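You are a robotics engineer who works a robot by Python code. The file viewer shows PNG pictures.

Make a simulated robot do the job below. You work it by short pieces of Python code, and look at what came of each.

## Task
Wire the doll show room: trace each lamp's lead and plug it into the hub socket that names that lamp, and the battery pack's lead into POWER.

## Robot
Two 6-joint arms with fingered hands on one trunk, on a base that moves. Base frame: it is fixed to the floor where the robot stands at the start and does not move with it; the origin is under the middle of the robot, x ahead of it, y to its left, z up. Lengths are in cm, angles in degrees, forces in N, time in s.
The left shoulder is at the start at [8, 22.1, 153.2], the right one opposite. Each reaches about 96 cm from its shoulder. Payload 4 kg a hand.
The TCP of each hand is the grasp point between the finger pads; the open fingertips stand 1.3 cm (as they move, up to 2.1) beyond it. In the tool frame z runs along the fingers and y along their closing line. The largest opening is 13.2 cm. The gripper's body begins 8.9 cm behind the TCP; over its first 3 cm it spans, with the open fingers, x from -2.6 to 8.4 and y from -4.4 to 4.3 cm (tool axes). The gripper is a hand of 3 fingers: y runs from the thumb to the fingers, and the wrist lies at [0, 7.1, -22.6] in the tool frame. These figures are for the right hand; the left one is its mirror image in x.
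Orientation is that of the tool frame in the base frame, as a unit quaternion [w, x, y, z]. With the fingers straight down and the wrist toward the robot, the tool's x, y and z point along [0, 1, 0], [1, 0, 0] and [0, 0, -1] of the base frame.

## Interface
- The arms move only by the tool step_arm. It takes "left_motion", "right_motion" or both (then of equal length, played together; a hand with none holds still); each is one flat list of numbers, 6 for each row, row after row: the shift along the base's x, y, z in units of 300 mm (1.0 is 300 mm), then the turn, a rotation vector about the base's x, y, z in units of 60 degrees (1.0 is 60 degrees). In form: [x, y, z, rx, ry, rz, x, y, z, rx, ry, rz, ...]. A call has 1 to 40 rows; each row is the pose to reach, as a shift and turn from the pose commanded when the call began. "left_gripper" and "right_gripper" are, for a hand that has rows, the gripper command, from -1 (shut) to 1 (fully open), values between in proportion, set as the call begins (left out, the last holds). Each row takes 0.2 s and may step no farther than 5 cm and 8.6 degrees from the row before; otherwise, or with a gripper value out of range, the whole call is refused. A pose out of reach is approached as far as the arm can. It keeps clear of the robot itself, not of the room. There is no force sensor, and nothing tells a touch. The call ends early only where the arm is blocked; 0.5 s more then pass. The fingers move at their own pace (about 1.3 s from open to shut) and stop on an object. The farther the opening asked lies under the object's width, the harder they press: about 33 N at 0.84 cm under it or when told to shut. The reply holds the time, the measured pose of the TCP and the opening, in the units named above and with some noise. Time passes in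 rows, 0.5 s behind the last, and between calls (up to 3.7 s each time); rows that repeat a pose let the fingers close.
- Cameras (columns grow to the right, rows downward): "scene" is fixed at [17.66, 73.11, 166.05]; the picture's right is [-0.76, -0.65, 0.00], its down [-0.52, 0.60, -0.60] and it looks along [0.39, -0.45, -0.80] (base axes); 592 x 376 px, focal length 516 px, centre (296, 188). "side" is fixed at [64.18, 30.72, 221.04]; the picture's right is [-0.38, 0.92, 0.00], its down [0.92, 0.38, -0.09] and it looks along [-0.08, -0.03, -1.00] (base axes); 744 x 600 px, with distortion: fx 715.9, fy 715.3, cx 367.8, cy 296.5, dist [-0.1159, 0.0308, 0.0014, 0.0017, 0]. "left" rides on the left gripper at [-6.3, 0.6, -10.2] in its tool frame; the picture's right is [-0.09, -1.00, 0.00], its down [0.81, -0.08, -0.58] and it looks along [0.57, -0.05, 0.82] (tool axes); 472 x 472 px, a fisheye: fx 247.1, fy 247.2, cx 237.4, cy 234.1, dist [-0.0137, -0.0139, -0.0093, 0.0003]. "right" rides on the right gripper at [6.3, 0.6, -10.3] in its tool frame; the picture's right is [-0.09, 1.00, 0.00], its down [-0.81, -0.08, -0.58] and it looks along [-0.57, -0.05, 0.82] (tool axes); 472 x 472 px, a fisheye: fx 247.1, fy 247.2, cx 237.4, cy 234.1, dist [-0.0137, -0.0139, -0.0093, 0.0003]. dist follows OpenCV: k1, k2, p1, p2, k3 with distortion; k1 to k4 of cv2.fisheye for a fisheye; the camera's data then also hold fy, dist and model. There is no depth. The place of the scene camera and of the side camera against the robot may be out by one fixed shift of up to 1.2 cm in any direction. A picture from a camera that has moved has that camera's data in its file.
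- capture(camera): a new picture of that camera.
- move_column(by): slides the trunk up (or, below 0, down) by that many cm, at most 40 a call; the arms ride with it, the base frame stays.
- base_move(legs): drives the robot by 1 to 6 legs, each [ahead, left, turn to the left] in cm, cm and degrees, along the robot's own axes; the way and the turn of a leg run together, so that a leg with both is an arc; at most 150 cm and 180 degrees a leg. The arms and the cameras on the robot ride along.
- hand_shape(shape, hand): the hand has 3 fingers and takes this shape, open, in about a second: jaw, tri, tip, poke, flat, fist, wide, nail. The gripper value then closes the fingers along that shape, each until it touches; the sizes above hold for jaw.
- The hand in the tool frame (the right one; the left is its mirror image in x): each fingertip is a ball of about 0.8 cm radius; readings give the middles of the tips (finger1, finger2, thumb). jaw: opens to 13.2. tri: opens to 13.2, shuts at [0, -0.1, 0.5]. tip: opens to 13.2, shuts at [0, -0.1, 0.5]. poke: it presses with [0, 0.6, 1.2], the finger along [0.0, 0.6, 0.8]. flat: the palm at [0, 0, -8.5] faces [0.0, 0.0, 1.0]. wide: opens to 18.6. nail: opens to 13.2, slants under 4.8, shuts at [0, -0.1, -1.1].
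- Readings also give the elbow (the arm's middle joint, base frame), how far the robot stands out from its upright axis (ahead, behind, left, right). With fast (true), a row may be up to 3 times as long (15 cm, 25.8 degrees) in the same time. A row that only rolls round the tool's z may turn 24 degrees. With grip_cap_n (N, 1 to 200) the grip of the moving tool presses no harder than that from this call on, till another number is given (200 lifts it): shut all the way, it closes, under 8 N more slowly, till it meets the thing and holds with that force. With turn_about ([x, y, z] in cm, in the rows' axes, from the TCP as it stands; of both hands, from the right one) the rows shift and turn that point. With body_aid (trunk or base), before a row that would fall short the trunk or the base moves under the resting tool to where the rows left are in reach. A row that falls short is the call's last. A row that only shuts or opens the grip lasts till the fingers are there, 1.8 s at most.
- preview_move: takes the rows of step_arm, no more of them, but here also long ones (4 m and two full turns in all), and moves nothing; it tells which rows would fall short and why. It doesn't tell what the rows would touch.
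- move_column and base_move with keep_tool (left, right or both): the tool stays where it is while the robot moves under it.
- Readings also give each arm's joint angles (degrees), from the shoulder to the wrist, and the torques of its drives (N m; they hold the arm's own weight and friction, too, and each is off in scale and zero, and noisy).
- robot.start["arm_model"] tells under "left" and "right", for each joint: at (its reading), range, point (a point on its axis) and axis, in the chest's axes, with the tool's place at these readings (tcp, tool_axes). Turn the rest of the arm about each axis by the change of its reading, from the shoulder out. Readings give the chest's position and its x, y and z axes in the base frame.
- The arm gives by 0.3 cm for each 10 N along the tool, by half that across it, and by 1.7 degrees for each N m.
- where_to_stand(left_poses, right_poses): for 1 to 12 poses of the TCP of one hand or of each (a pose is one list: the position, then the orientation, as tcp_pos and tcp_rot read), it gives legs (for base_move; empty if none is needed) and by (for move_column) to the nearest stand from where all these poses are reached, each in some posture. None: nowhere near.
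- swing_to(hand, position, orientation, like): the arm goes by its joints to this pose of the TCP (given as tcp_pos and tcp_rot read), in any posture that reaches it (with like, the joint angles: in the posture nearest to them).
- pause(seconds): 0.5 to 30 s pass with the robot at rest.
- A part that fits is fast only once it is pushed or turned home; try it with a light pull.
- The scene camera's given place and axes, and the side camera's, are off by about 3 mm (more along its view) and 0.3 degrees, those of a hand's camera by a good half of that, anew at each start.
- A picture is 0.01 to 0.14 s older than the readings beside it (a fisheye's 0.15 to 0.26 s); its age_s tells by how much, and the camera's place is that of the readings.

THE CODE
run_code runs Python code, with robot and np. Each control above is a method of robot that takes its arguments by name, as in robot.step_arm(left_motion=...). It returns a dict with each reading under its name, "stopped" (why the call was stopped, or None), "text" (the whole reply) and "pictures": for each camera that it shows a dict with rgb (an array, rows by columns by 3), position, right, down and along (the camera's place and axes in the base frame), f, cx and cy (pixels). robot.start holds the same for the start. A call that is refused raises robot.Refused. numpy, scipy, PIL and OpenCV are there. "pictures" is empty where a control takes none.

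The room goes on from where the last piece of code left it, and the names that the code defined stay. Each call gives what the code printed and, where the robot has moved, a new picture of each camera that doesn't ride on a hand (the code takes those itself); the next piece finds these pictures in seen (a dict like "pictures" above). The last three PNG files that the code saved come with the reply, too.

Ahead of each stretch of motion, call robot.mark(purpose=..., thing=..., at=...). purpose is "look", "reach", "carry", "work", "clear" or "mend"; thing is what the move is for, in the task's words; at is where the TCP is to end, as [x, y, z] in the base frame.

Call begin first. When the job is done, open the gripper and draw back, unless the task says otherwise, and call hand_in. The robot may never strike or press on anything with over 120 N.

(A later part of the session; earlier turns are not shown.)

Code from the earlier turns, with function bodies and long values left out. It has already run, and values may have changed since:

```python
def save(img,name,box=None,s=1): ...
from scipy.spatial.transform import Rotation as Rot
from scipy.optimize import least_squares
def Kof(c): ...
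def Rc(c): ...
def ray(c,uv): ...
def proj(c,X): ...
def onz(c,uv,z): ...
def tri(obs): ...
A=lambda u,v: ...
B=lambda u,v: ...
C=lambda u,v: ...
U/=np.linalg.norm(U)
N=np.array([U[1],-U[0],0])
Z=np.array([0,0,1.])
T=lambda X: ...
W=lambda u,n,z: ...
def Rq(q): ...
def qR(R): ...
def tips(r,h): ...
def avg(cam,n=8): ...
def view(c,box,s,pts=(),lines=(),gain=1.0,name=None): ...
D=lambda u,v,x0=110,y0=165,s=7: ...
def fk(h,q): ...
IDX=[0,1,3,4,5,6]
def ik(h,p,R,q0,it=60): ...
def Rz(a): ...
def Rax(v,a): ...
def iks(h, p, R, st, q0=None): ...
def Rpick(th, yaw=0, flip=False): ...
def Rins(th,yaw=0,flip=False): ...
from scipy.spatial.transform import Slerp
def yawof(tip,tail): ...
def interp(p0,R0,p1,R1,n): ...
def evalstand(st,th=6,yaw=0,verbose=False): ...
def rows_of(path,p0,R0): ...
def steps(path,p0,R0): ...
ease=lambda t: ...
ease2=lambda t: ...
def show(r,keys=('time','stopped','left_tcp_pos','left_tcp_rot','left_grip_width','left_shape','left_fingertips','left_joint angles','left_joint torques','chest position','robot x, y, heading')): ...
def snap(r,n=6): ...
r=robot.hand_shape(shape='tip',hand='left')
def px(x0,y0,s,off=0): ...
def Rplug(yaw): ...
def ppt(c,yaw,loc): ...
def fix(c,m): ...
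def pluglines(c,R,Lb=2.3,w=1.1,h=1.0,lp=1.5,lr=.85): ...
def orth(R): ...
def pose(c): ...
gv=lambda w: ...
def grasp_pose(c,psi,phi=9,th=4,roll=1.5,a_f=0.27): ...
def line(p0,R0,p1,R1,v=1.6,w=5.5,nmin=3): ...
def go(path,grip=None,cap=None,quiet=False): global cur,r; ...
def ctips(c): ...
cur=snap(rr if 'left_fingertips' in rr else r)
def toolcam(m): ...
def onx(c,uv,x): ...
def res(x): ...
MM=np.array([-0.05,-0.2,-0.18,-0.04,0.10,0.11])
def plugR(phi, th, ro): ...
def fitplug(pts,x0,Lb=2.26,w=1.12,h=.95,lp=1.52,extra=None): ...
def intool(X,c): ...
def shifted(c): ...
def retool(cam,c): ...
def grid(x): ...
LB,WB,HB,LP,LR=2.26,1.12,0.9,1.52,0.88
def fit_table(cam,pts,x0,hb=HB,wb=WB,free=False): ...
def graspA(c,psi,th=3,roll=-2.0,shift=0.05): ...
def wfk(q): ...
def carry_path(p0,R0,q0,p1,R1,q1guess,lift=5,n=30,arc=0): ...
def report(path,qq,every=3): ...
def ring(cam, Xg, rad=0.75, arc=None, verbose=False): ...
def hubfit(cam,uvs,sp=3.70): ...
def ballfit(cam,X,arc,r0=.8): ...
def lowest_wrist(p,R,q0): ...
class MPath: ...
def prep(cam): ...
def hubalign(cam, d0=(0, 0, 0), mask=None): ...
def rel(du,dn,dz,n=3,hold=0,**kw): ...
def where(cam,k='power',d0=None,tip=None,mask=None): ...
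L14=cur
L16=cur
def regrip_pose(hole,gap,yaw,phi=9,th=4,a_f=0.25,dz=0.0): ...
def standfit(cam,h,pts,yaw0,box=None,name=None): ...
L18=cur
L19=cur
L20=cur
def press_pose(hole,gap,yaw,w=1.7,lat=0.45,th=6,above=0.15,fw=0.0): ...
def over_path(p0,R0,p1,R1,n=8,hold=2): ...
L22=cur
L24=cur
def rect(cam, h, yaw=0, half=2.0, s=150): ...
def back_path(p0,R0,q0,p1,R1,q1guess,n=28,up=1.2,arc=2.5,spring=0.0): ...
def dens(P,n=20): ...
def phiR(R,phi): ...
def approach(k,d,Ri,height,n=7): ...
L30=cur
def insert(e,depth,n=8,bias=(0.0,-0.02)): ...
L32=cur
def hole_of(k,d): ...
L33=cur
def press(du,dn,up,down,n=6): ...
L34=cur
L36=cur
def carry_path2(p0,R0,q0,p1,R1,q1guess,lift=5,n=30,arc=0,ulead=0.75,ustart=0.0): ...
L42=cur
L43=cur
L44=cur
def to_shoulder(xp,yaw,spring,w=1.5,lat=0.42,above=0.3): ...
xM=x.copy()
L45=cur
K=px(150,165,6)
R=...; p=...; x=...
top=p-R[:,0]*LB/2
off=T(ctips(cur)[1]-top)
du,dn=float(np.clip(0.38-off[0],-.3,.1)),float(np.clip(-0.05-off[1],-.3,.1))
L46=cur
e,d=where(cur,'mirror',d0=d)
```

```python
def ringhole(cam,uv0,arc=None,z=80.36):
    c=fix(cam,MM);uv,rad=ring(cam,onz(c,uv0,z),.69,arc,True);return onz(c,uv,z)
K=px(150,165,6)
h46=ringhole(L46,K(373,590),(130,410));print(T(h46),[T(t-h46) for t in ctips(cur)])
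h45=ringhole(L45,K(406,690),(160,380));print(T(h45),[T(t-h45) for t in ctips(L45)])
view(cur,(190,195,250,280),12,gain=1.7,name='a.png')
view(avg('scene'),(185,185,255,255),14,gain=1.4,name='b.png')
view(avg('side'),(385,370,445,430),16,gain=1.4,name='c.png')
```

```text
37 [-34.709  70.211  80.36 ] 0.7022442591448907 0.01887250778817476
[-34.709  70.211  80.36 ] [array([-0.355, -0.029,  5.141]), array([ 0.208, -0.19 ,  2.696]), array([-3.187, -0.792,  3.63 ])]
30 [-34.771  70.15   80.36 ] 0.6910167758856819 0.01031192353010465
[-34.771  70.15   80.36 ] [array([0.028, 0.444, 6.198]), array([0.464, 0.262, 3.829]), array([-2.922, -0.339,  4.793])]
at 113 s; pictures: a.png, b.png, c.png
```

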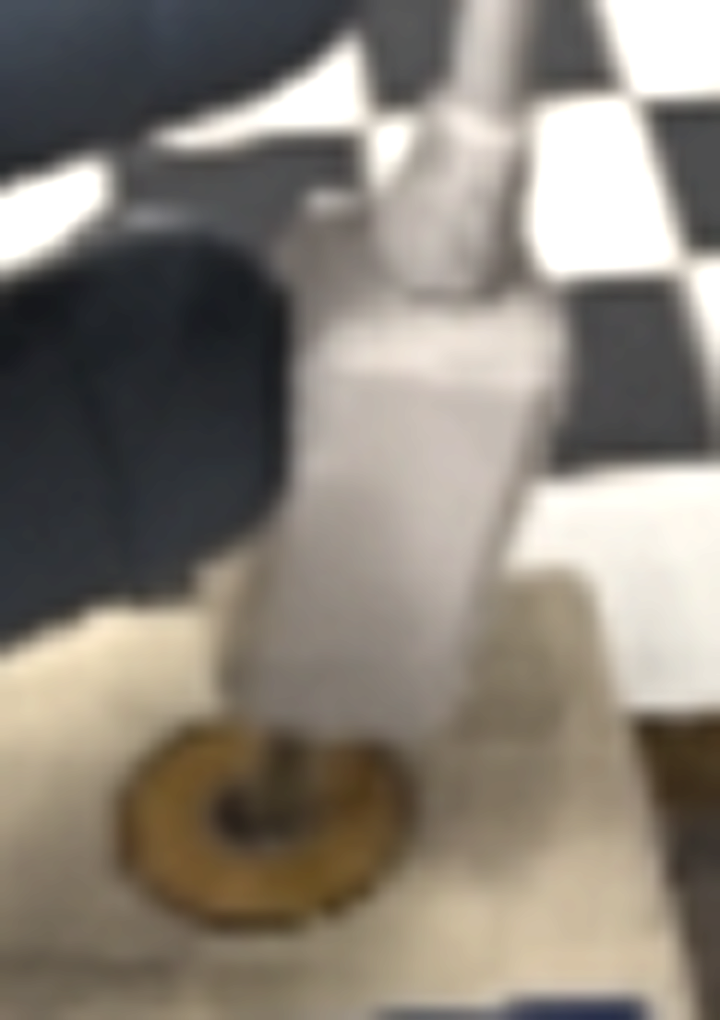

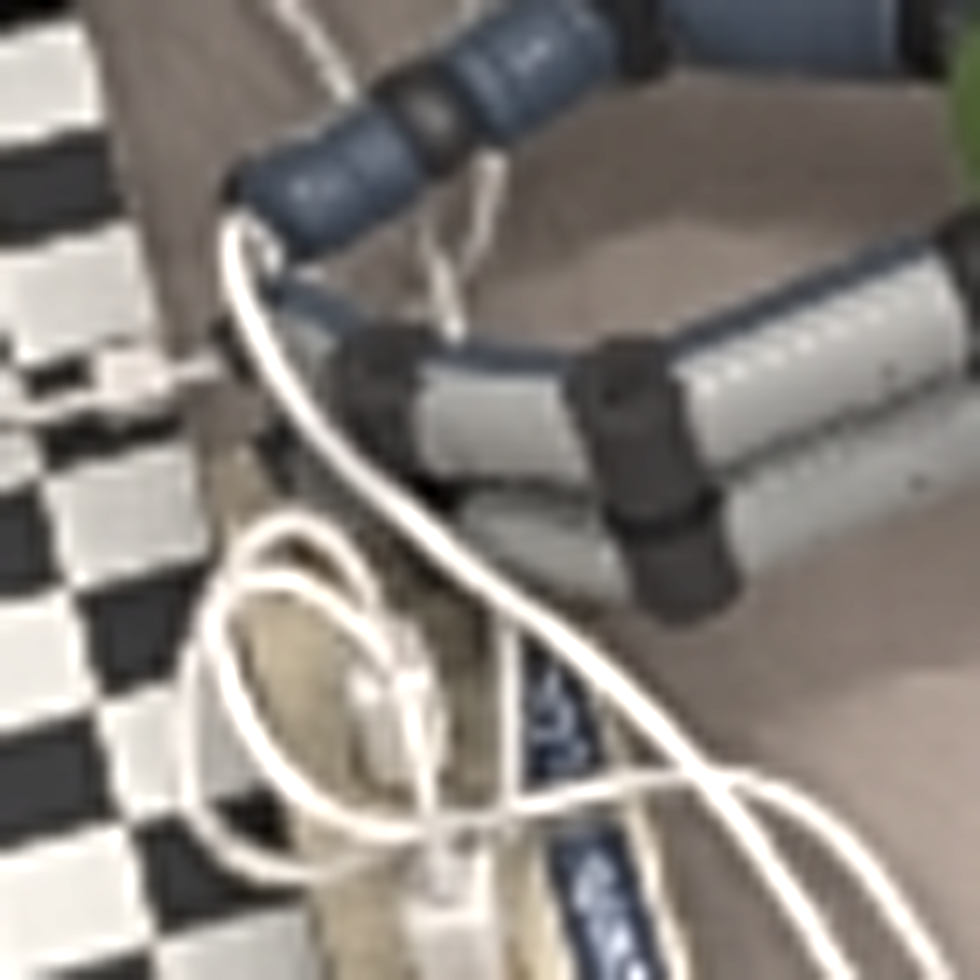

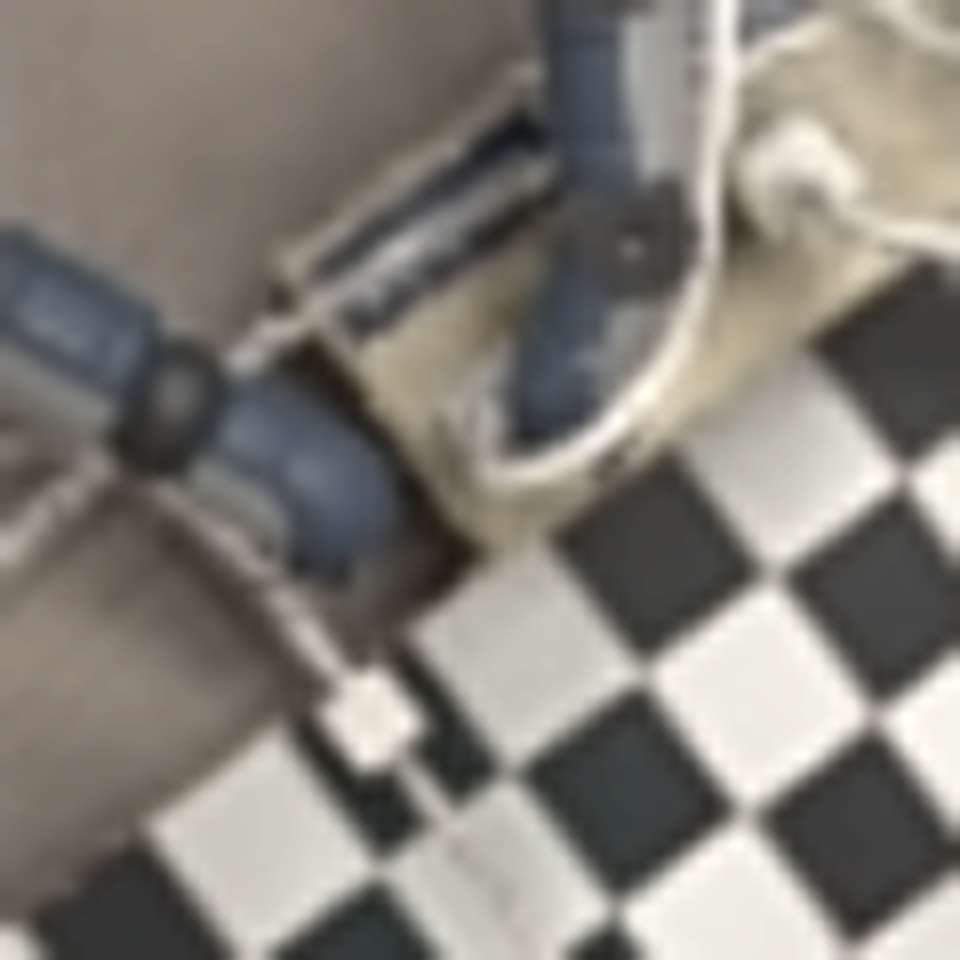

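```python
def standfit2(cam,h,pts,x0,name=None,box=None):
    c=fix(cam,MM)
    def pr(x):
        Rp=Rax(U,x[2])@Rax(N,x[3])@Rz(x[1])@np.array([-Z,U,-N]).T
        return h+U*x[4]+N*x[5]-Rp[:,0]*(x[0]+LB/2),Rp
    def f(x):
        p,R=pr(x);return np.r_[np.concatenate([proj(c,p+R@np.array(l))-uv for l,uv in pts]),x[2]/10*.5,(x[1]-x0[1])/30*.5,x[4]/.06*.5,x[5]/.04*.5]
    s=least_squares(f,x0);p,R=pr(s.x);print('gap,yaw,tiltU,tiltN,du,dn',s.x,s.fun.round(1))
    print('tips in plug axes',(ctips(cam)-p)@R,'top',T(p-R[:,0]*LB/2-h))
    if name: view(c,box,12,lines=pluglines(p,R,LB,WB,HB,lp=max(s.x[0],0)),gain=1.5,name=name)
    return s.x,p,R
K=px(190,195,12)
x,p,R=standfit2(L46,h46,[((LB/2,WB/2,HB/2),K(235,728)),((LB/2,-WB/2,HB/2),K(450,752)),((-LB/2,WB/2,HB/2),K(312,368)),((-LB/2,-WB/2,HB/2),K(562,392)),((-LB/2,WB/2,-HB/2),K(305,188)),((-LB/2-LR,0,0),K(482,118))],[1,-10,0,18,0,0],'a.png',(190,195,250,280))
```

```text
gap,yaw,tiltU,tiltN,du,dn [ 1.24  -3.715 -4.244 14.353 -0.122 -0.061] [-1.4 -0.9  0.4 -0.9 -0.3 -1.4  0.9 -0.7 -0.2  2.2  0.   1.3 -0.2  0.1 -1.  -0.8]
tips in plug axes [[-2.652  1.069 -0.344]
 [-0.162  0.991 -0.006]
 [-1.949 -2.084  0.326]] top [-0.99  -0.312  3.382]
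at 113 s; pictures: a.png
```

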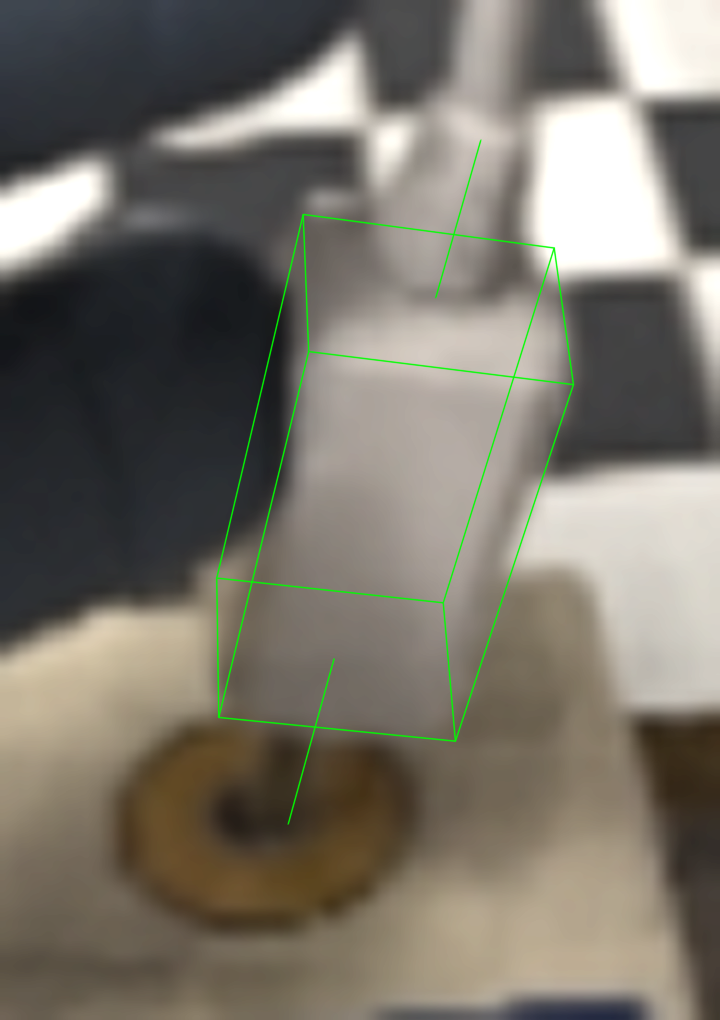

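```python
p0,R0_=pose(cur)
R1=Rins(5.0,-9)
ctr=h46+Z*(1.2+LB/2)-N*0.1-U*0.05
p1=ctr-R1@np.array([0.03,0.0,0.45])
print(T(p1-p0),[T(p1+R1@np.array(t)-h46) for t in cur['r']['left_fingertips']],lowest_wrist(p1-Z*.6,R1,r['left_joint angles']))
sl=Slerp([0,1],Rot.from_matrix([R0_,R1]));path=[]
for t in np.linspace(0,1,8)[1:]:
    sx=ease2(min(1,t/0.85));sz=ease2(t);dv=p1-p0
    path.append((p0+dv*[sx,sx,sz],sl(sx).as_matrix()))
robot.mark(purpose='mend',thing="mirror lamp's plug",at=[float(v) for v in p1])
go(path)
L47=cur
view(cur,(170,165,300,305),7,gain=1.4,name='a.png')
```

```text
[ 1.533  0.306 -1.385] [array([1.317, 0.282, 3.621]), array([1.619, 0.099, 1.131]), array([-1.661, -0.479,  2.421])] (array([-25.533,  46.907,  78.784]), array([-25.,   3.,  66., 150., -20., -59.]))
t 115.2 stopped None tcp [-34.834  69.456  82.687] err [-0.144 -0.215 -0.072] rot err [-0.05  -0.003 -0.155] read [-34.784  69.398  82.76 ]
 w 1.38 [[-1.27, 1.41, 0.5], [1.22, 1.19, 0.45], [-0.05, -1.65, 0.32]] q [-25.7, 2.1, 0.0, 67.6, 149.3, -19.1, -58.0] tq [2.32, 9.7, 0.09, 5.93, 0.46, 0.2, -0.06] chest z 137.42
at 115 s; pictures: scene, side, a.png
```

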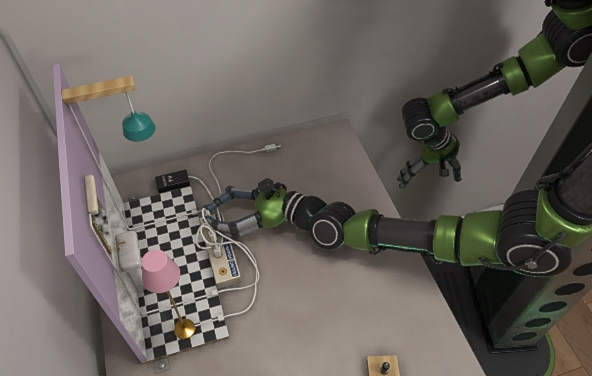

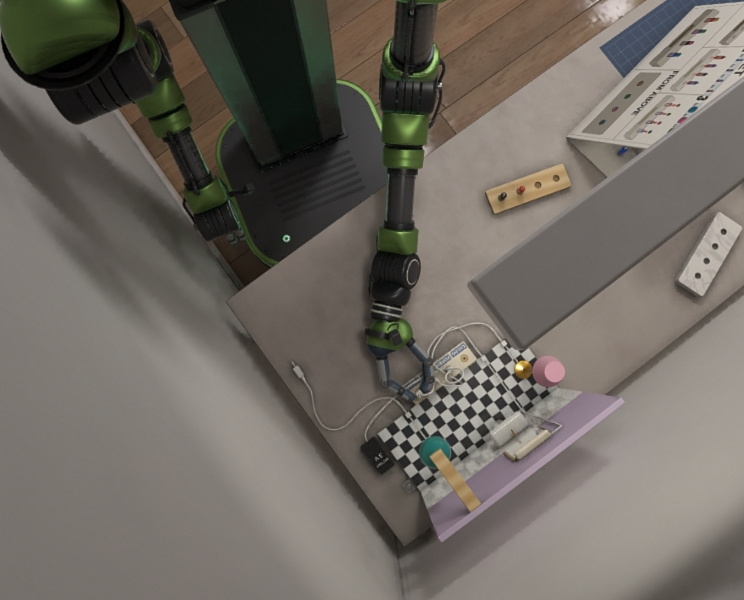

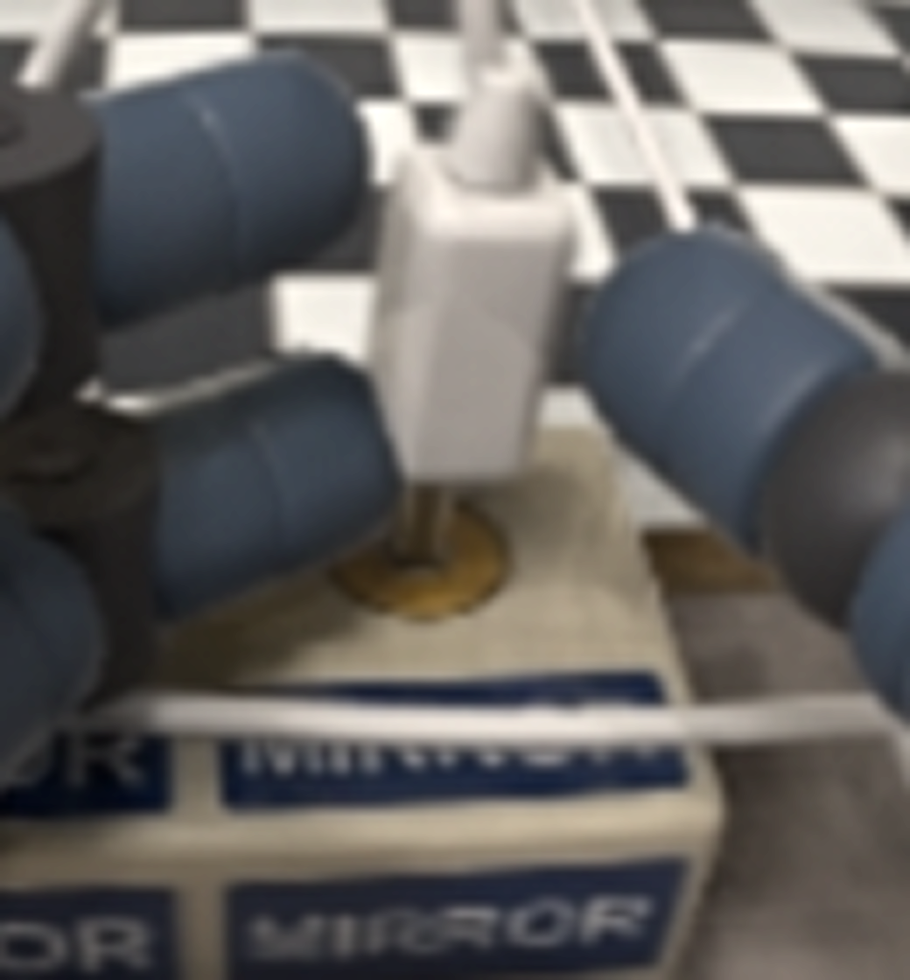

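```python
p0,R0_=pose(cur)
go([(p0,R0_)]*5,grip=-1,cap=15)
L48=cur
K=px(170,165,7)
h48=ringhole(L48,K(422,562),(180,400));print(T(h48),[T(t-h48) for t in ctips(cur)])
view(cur,(170,165,300,305),7,gain=1.4,name='a.png')
```

```text
t 117.1 stopped None tcp [-34.847  69.542  82.493] err [-0.013  0.086 -0.195] rot err [-0.179  0.011  0.083] read [-34.686  69.502  82.63 ]
 w 0.66 [[-1.23, 1.24, 0.57], [1.18, 0.99, 0.54], [0.03, -1.14, 0.38]] q [-25.5, 2.1, 0.0, 67.5, 149.1, -19.1, -57.9] tq [1.27, 10.18, -0.02, 6.49, 0.13, -0.47, -0.05] chest z 137.36
28 [-34.808  70.071  80.36 ] 0.6918934165583838 0.037518740412196626
[-34.808  70.071  80.36 ] [array([1.082, 0.337, 3.303]), array([0.868, 0.052, 0.906]), array([-1.223, -0.338,  2.071])]
at 117 s; pictures: scene, side, a.png
```

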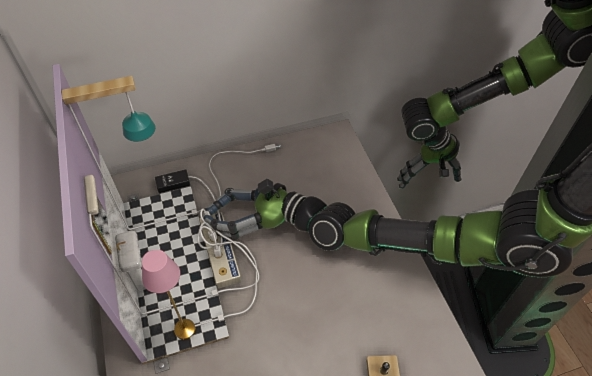

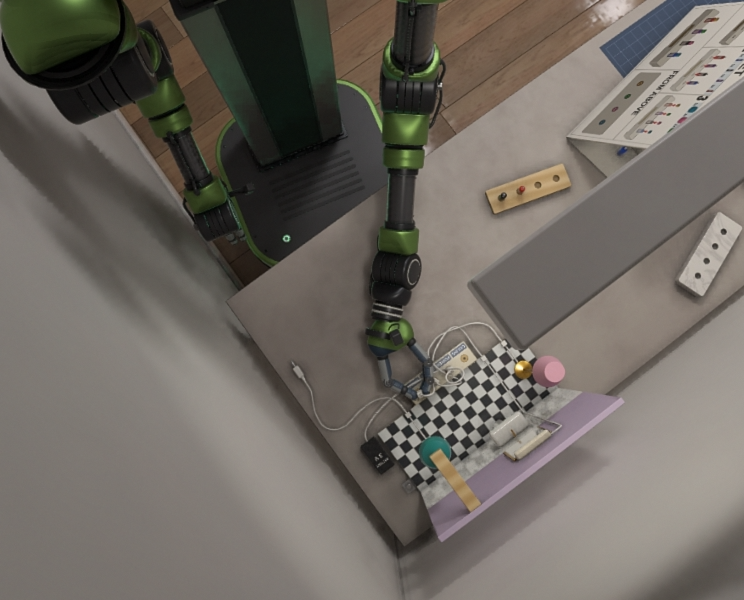

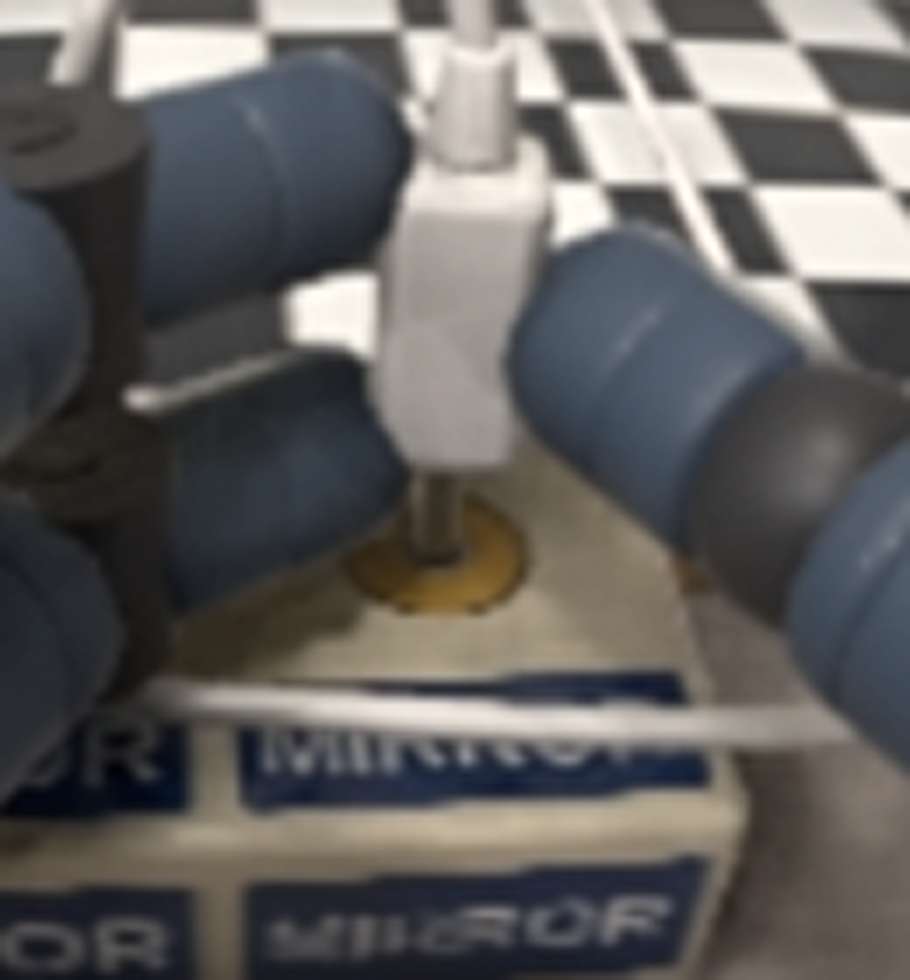

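```python
p0,R0_=pose(cur)
R1=phiR(Rins(6.0,-9),4)
ft=np.array([1.2,1.5,0.54])
f0=p0+R0_@ft;f1=h48+W(1.36,-0.22,1.15+1.13-0.62);print(T(f0-h48),T(f1-h48))
sl=Slerp([0,1],Rot.from_matrix([R0_,R1]));dv=T(f1-f0);path=[(p0,R0_)]*2
for t in np.linspace(0,1,7)[1:]:
    sx=min(1,t/0.35);sz=ease2(np.clip((t-0.2)/0.8,0,1));R=sl(sz).as_matrix()
    path.append((f0+W(dv[0]*sx,dv[1]*sx,dv[2]*sz)-R@ft,R))
go(path,grip=gv(1.4))
L49=cur
view(cur,(170,165,300,305),7,gain=1.4,name='a.png')
```

```text
[1.372 0.131 0.885] [ 1.36 -0.22  1.66]
t 119.8 stopped None tcp [-34.875  69.28   83.242] err [0.068 0.093 0.079] rot err [ 0.007 -0.203 -0.024] read [-34.784  69.223  83.21 ]
 w 1.4 [[-1.15, 1.6, 0.59], [1.16, 1.65, 0.53], [0.04, -1.7, 0.44]] q [-26.0, 0.9, 0.0, 71.5, 138.8, -14.2, -49.8] tq [0.67, 9.52, 0.16, 7.24, -0.06, -0.41, -0.21] chest z 137.36
at 120 s; pictures: scene, side, a.png
```

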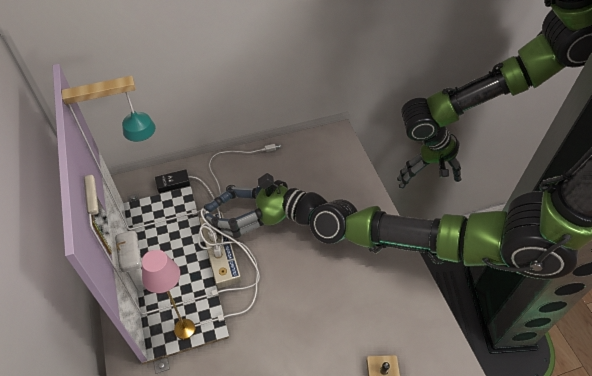

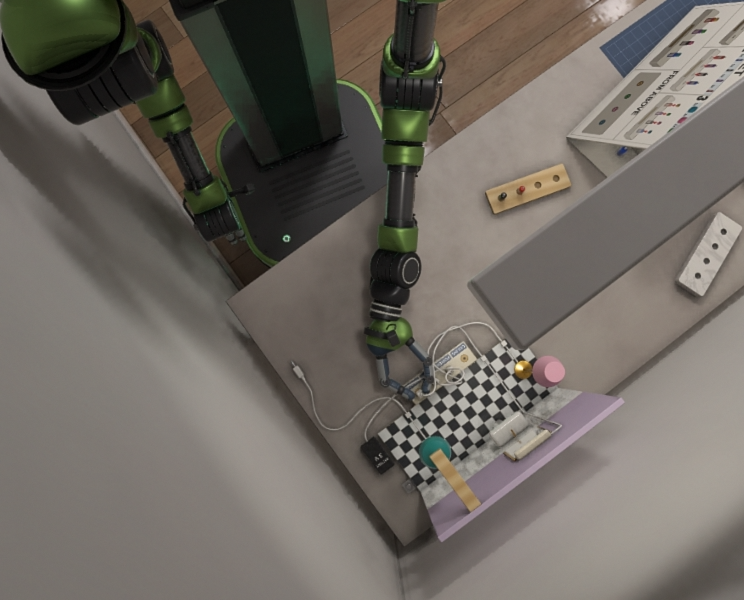

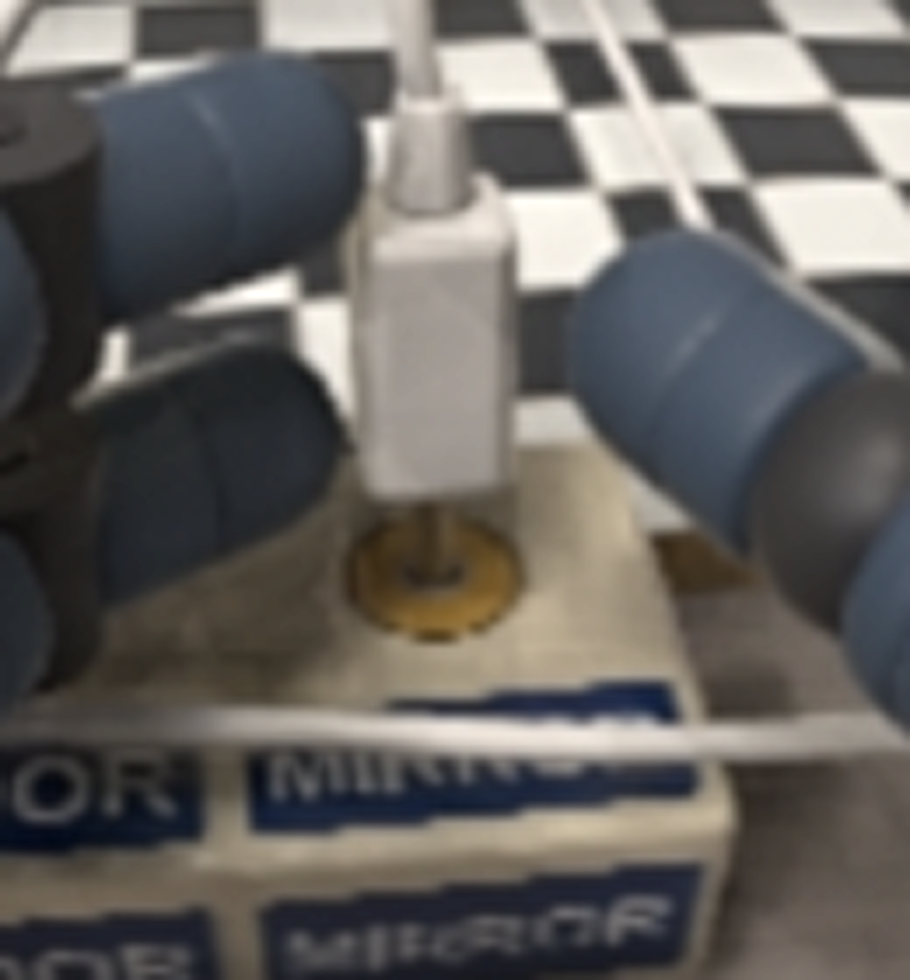

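```python
K=px(170,165,7)
h49=ringhole(L49,K(436,577),(150,390));print(T(h49),[T(t-h49) for t in ctips(cur)])
WB,HB=0.9,1.12
x,p,R=standfit2(L49,h49,[((LB/2,WB/2,HB/2),K(370,503)),((LB/2,-WB/2,HB/2),K(505,497)),((-LB/2,WB/2,HB/2),K(368,262)),((-LB/2,-WB/2,HB/2),K(515,256)),((-LB/2,-WB/2,-HB/2),K(495,172)),((-LB/2-LR,0,0),K(426,102))],[1,-5,0,-3,0,0],'a.png',(205,170,265,265))
WB,HB=1.12,0.9
```

```text
32 [-34.758  70.324  80.36 ] 0.7097459145459798 0.013898114770427674
[-34.758  70.324  80.36 ] [array([ 1.27 , -0.099,  4.07 ]), array([ 1.519, -0.358,  1.786]), array([-1.856, -0.893,  2.684])]
gap,yaw,tiltU,tiltN,du,dn [ 1.443 -4.991 -2.744 -1.238 -0.013 -0.029] [ 1.4 -0.1 -1.1  0.1  0.5 -0.  -1.5  0.2 -0.5 -0.7  1.1  0.4 -0.1  0.  -0.1 -0.4]
tips in plug axes [[-1.522  1.202 -0.02 ]
 [ 0.74   1.466  0.372]
 [-0.108 -1.958  0.567]] top [ 0.067 -0.206  3.698]
at 120 s; pictures: a.png
```

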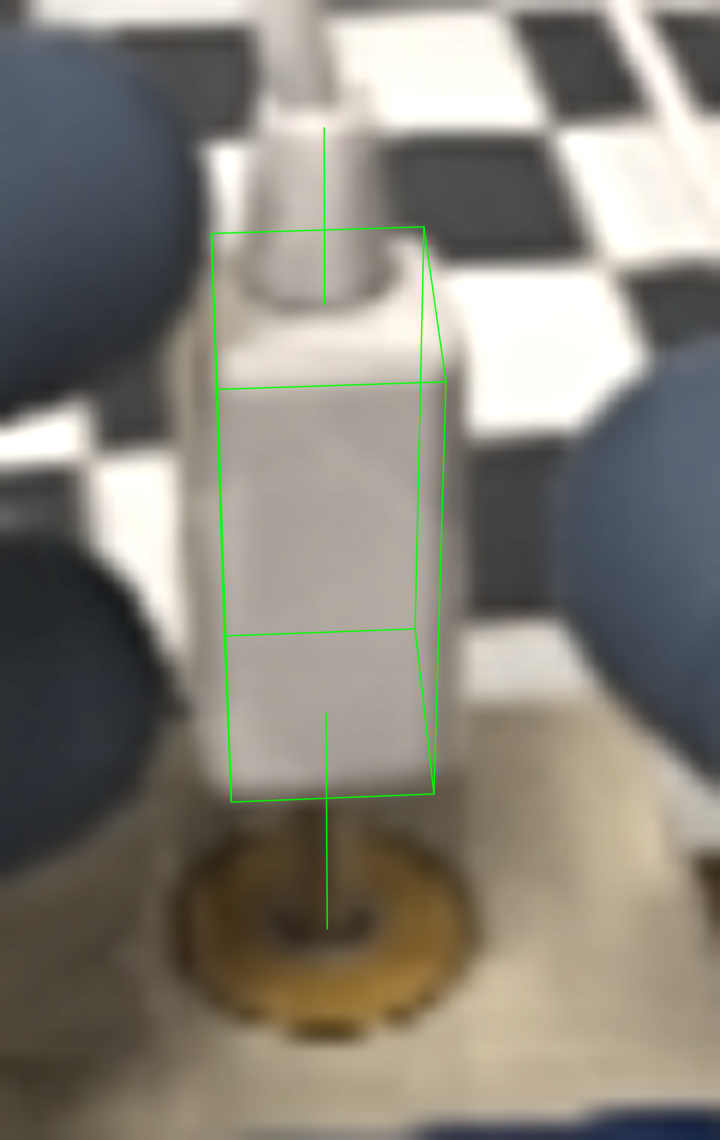

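```python
p0,R0_=pose(cur)
dv=W(0.18,0.1,0.05)
go([(p0+dv,R0_)]*5,grip=-1,cap=12)
L50=cur
h50=ringhole(L50,K(440,577),(170,390));print(T(h50),[T(t-h50) for t in ctips(cur)])
view(cur,(170,165,300,305),7,gain=1.4,name='a.png')
```

```text
t 120.9 stopped None tcp [-34.641  69.341  83.317] err [ 0.054 -0.038  0.026] rot err [-0.001 -0.052  0.126] read [-34.624  69.372  83.34 ]
 w 0.61 [[-1.24, 0.89, 0.47], [1.26, 1.13, 0.52], [0.05, -1.22, 0.5]] q [-25.6, 0.9, 0.0, 71.6, 137.4, -14.3, -48.6] tq [-0.16, 9.82, 0.06, 6.62, 0.01, -0.55, -0.04] chest z 137.36
30 [-34.775  70.184  80.36 ] 0.7040206683865654 0.02075873398055546
[-34.775  70.184  80.36 ] [array([ 0.837, -0.125,  4.199]), array([ 1.269, -0.262,  1.728]), array([-1.14 , -0.552,  2.776])]
at 121 s; pictures: scene, side, a.png
```

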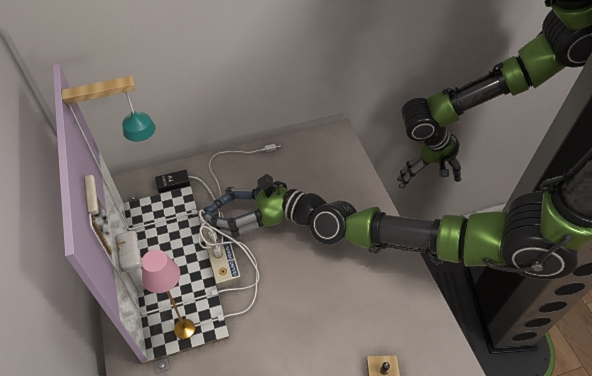

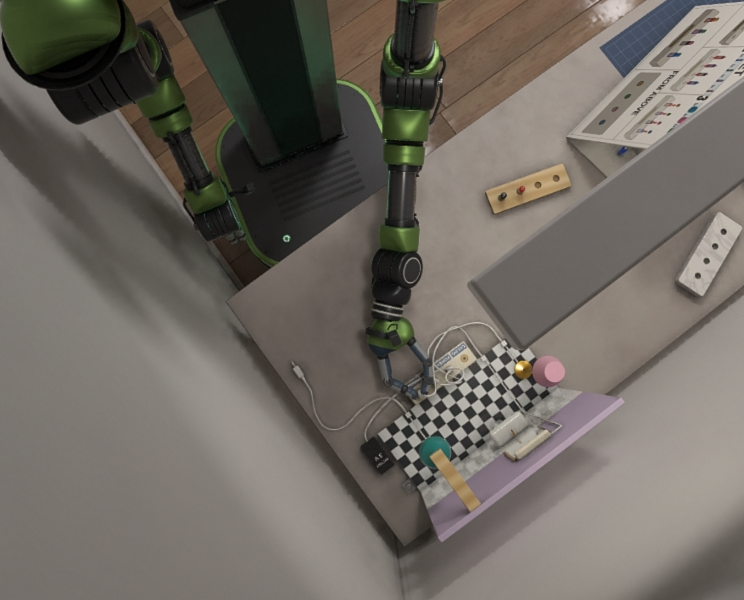

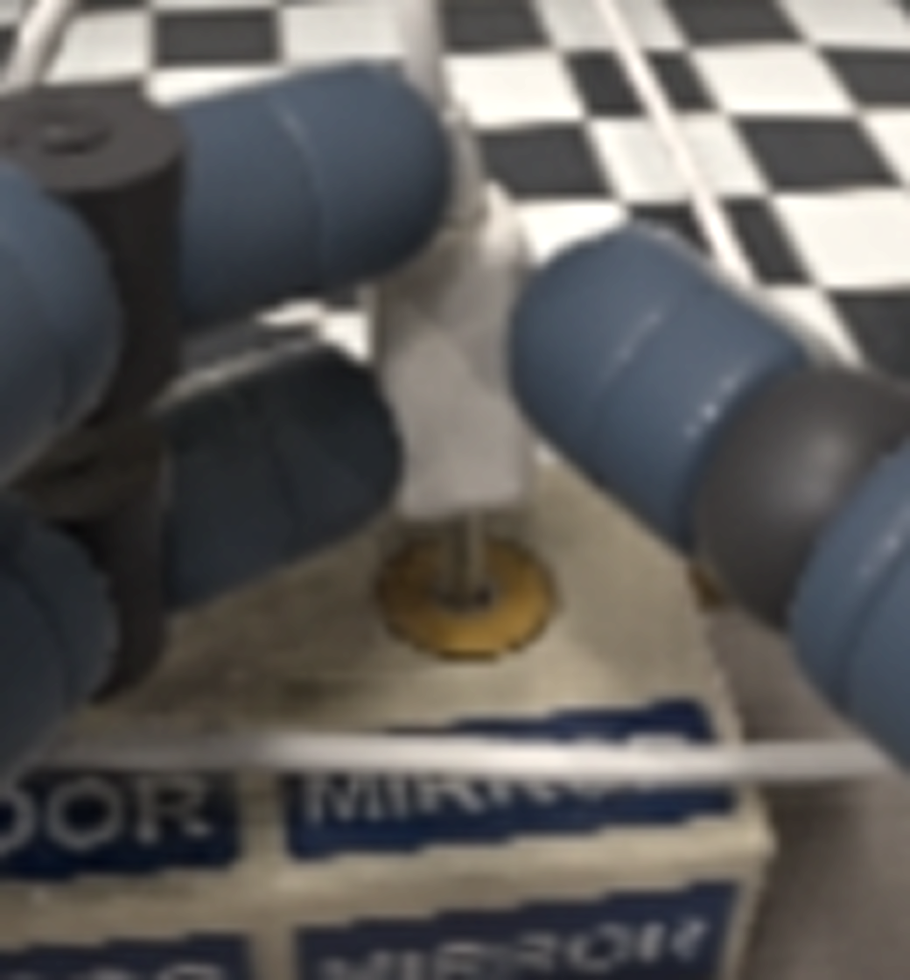

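```python
robot.mark(purpose='work',thing="mirror lamp's plug into the MIRROR socket",at=[float(v) for v in pose(cur)[0]-Z*1.1])
rel(-0.03,0.03,-1.15,n=6,hold=1)
L51=cur
h51=ringhole(L51,K(468,520),(200,370));print(T(h51),[T(t-h51) for t in ctips(cur)])
view(cur,(170,165,300,305),7,gain=1.4,name='a.png')
```

```text
t 122.5 stopped None tcp [-34.672  69.34   82.92 ] err [-0.001 -0.032  0.753] rot err [ 0.624 -0.31   0.029] read [-34.621  69.416  82.84 ]
 w 0.6 [[-1.24, 0.89, 0.47], [1.18, 1.19, 0.53], [-0.03, -1.1, 0.34]] q [-25.6, 1.6, 0.0, 69.4, 142.1, -15.7, -53.8] tq [-1.04, 3.51, 0.09, 0.51, 0.79, 1.34, 1.17] chest z 137.3
20 [-34.77   70.729  80.36 ] 0.5912705845782393 0.06503048003043621
[-34.77   70.729  80.36 ] [array([ 0.8  , -0.688,  3.811]), array([ 1.285, -0.769,  1.422]), array([-1.04 , -1.229,  2.484])]
at 123 s; pictures: scene, side, a.png
```

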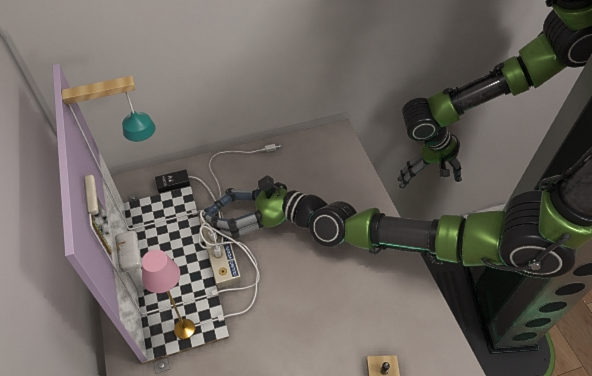

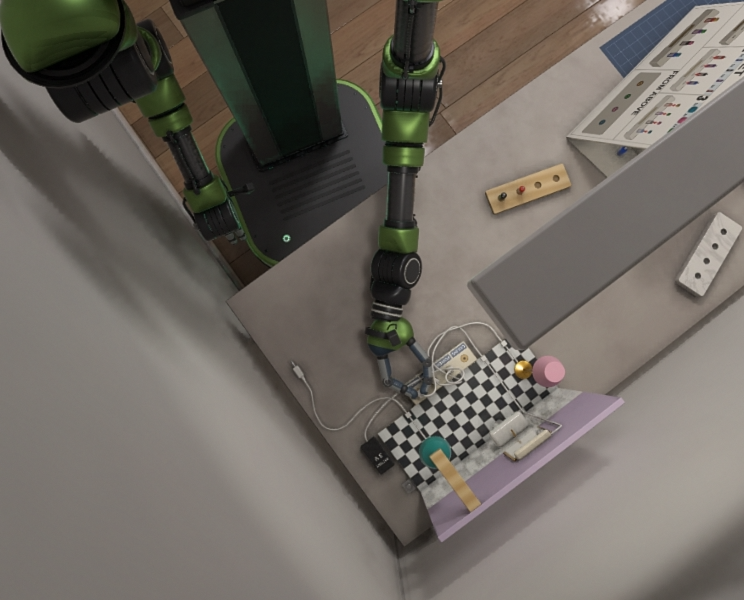

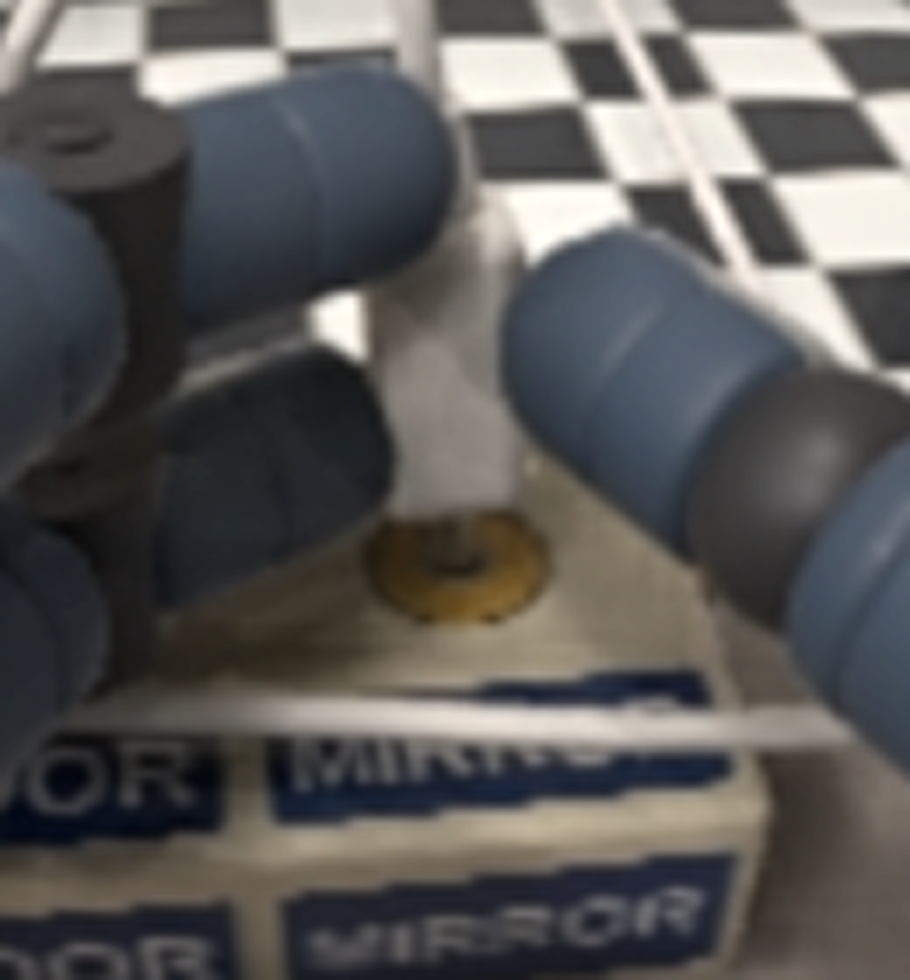

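```python
p0,R0_=pose(cur)
go([(p0+W(-0.06,0.15,0.0)*t,R0_) for t in (0,0.5,1,1,1)],grip=-1,cap=5)
L52=cur
view(cur,(170,165,300,305),7,gain=1.4,name='a.png')
```

```text
t 123.7 stopped None tcp [-34.799  69.409  82.778] err [-0.068 -0.081 -0.142] rot err [ 0.052 -0.008 -0.03 ] read [-34.689  69.399  82.8  ]
 w 0.69 [[-1.15, 1.0, 0.5], [1.18, 1.19, 0.53], [-0.01, -1.16, 0.37]] q [-25.7, 1.7, 0.0, 69.2, 142.3, -15.7, -54.1] tq [0.23, 5.7, 0.08, 1.39, 0.8, 1.44, 1.11] chest z 137.29
at 124 s; pictures: scene, side, a.png
```

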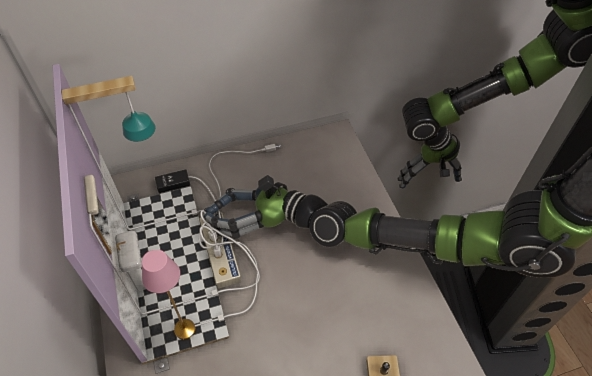

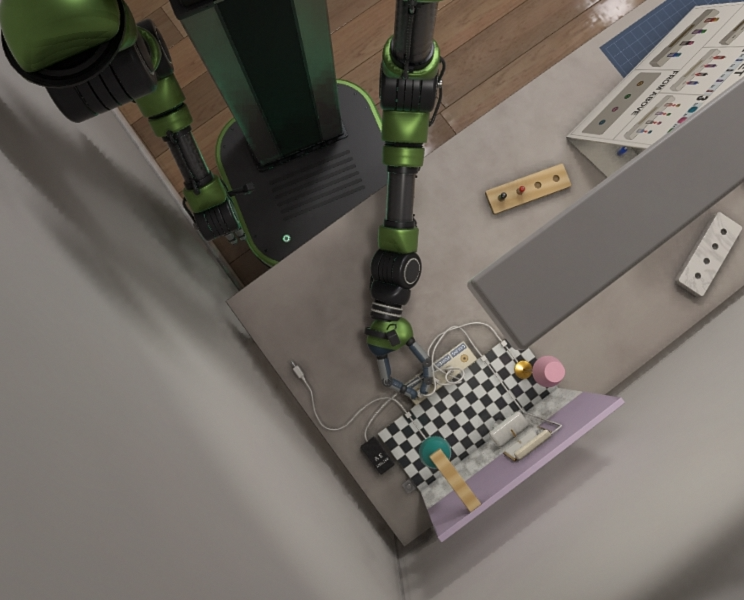

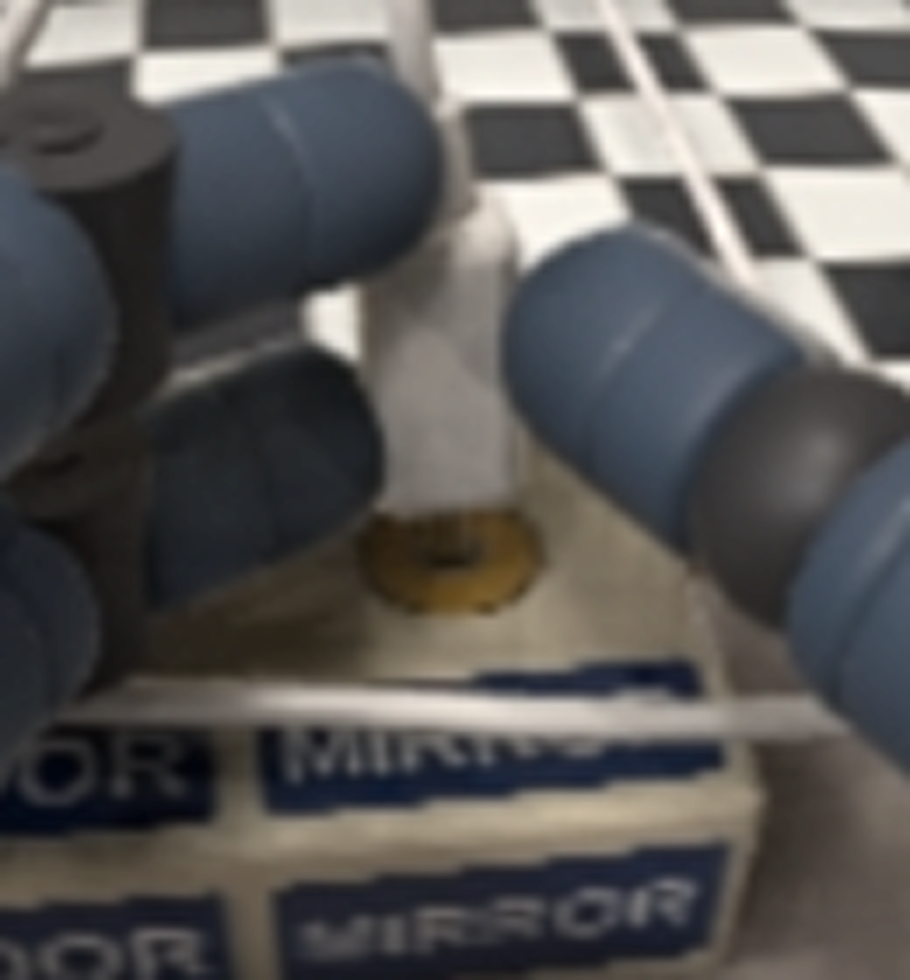

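```python
def force(c,c0,pt=(0,0,0.5),verbose=True):
    q=np.array(c['r']['left_joint angles']);p,R,ps,ax=wfk(q);X=p+R@np.array(pt)
    J=np.array([np.cross(ax[i],X-ps[i])/100 for i in IDX]);dt=(np.array(c['r']['left_joint torques'])-np.array(c0['r']['left_joint torques']))[IDX]
    w=1/np.array([1,1,.6,.25,.25,.12]);F=np.linalg.lstsq(J*w[:,None],-dt*w,rcond=None)[0]
    if verbose: print('F on hand (u,n,z)',T(F).round(1),'resid',(J@F+dt).round(2))
    return F
for nm,c,c0 in [('power L16',L16,L14),('power L19',L19,L18),('power L20',L20,L18),('power home',L24,L22),('floor L32',L32,L30),('floor L34',L34,L33),('floor home',L36,L33),('mirror L43',L43,L42),('mirror L44',L44,L42),('L46',L46,L45),('L47',L47,L42),('L51',L51,L50),('L52',L52,L50)]:
    print(nm,end=' ');force(c,c0)
```

```text
power L16 F on hand (u,n,z) [-0.   0.2  4. ] resid [ 1.11  0.02 -0.05 -0.13 -0.15  0.04]
power L19 F on hand (u,n,z) [ 0.3 -0.1 11.1] resid [ 0.39 -0.07  0.1   0.02 -0.08  0.03]
power L20 F on hand (u,n,z) [-0.2  0.2  8.9] resid [ 0.24 -0.01  0.01 -0.02 -0.04  0.01]
power home F on hand (u,n,z) [ 4.7 -1.6 16.2] resid [ 0.02 -0.49  0.83  0.44 -0.09  0.17]
floor L32 F on hand (u,n,z) [ 2.5 -4.1  6. ] resid [-0.26  0.31 -0.46  0.22  0.   -0.11]
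floor L34 F on hand (u,n,z) [ 3.1  0.7 12.5] resid [ 0.13 -0.59  1.15  0.21 -0.06  0.21]
floor home F on hand (u,n,z) [ 7.5 -1.1 19. ] resid [ 0.45 -0.64  1.06  0.48 -0.19  0.19]
mirror L43 F on hand (u,n,z) [ 2.2 -1.8  2.4] resid [ 0.46 -0.1   0.01  0.04 -0.13  0.04]
mirror L44 F on hand (u,n,z) [ 2.3 -3.4  4.4] resid [ 0.84 -0.07 -0.13  0.06 -0.24  0.05]
L46 F on hand (u,n,z) [2.5 0.7 4.9] resid [ 0.49 -0.   -0.2   0.12 -0.15 -0.01]
L47 F on hand (u,n,z) [-2.  -2.4 -0.4] resid [ 0.16  0.26 -0.4   0.04 -0.08 -0.04]
L51 F on hand (u,n,z) [ 2.4 -1.4 12.7] resid [-0.17 -0.2   0.35  0.21 -0.03  0.05]
L52 F on hand (u,n,z) [ 2.8 -5.8 12.3] resid [-0.15 -0.23  0.4   0.17 -0.03  0.06]
at 124 s; pictures: none, as the robot has not moved
```

```python
p0,R0_=pose(cur)
go([(p0+W(0.08*a,-0.17*a,-0.3*b),R0_) for a,b in ((0.5,0),(1,0.1),(1,0.5),(1,1),(1,1))])
L53=cur;force(L53,L50)
view(cur,(170,165,300,305),7,gain=1.4,name='a.png')
```

```text
t 124.9 stopped None tcp [-34.714  69.261  82.716] err [0.005 0.022 0.238] rot err [-0.016 -0.185 -0.005] read [-34.729  69.295  82.85 ]
 w 0.76 [[-1.15, 1.01, 0.5], [1.15, 1.39, 0.46], [0.04, -1.06, 0.3]] q [-25.7, 1.8, 0.0, 68.8, 143.2, -16.0, -55.1] tq [-0.99, 3.14, 0.0, -0.93, 0.97, 1.91, 1.46] chest z 137.3
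F on hand (u,n,z) [ 4.  -4.1 16.3] resid [-0.22 -0.16  0.29  0.23 -0.03  0.04]
at 125 s; pictures: scene, side, a.png
```

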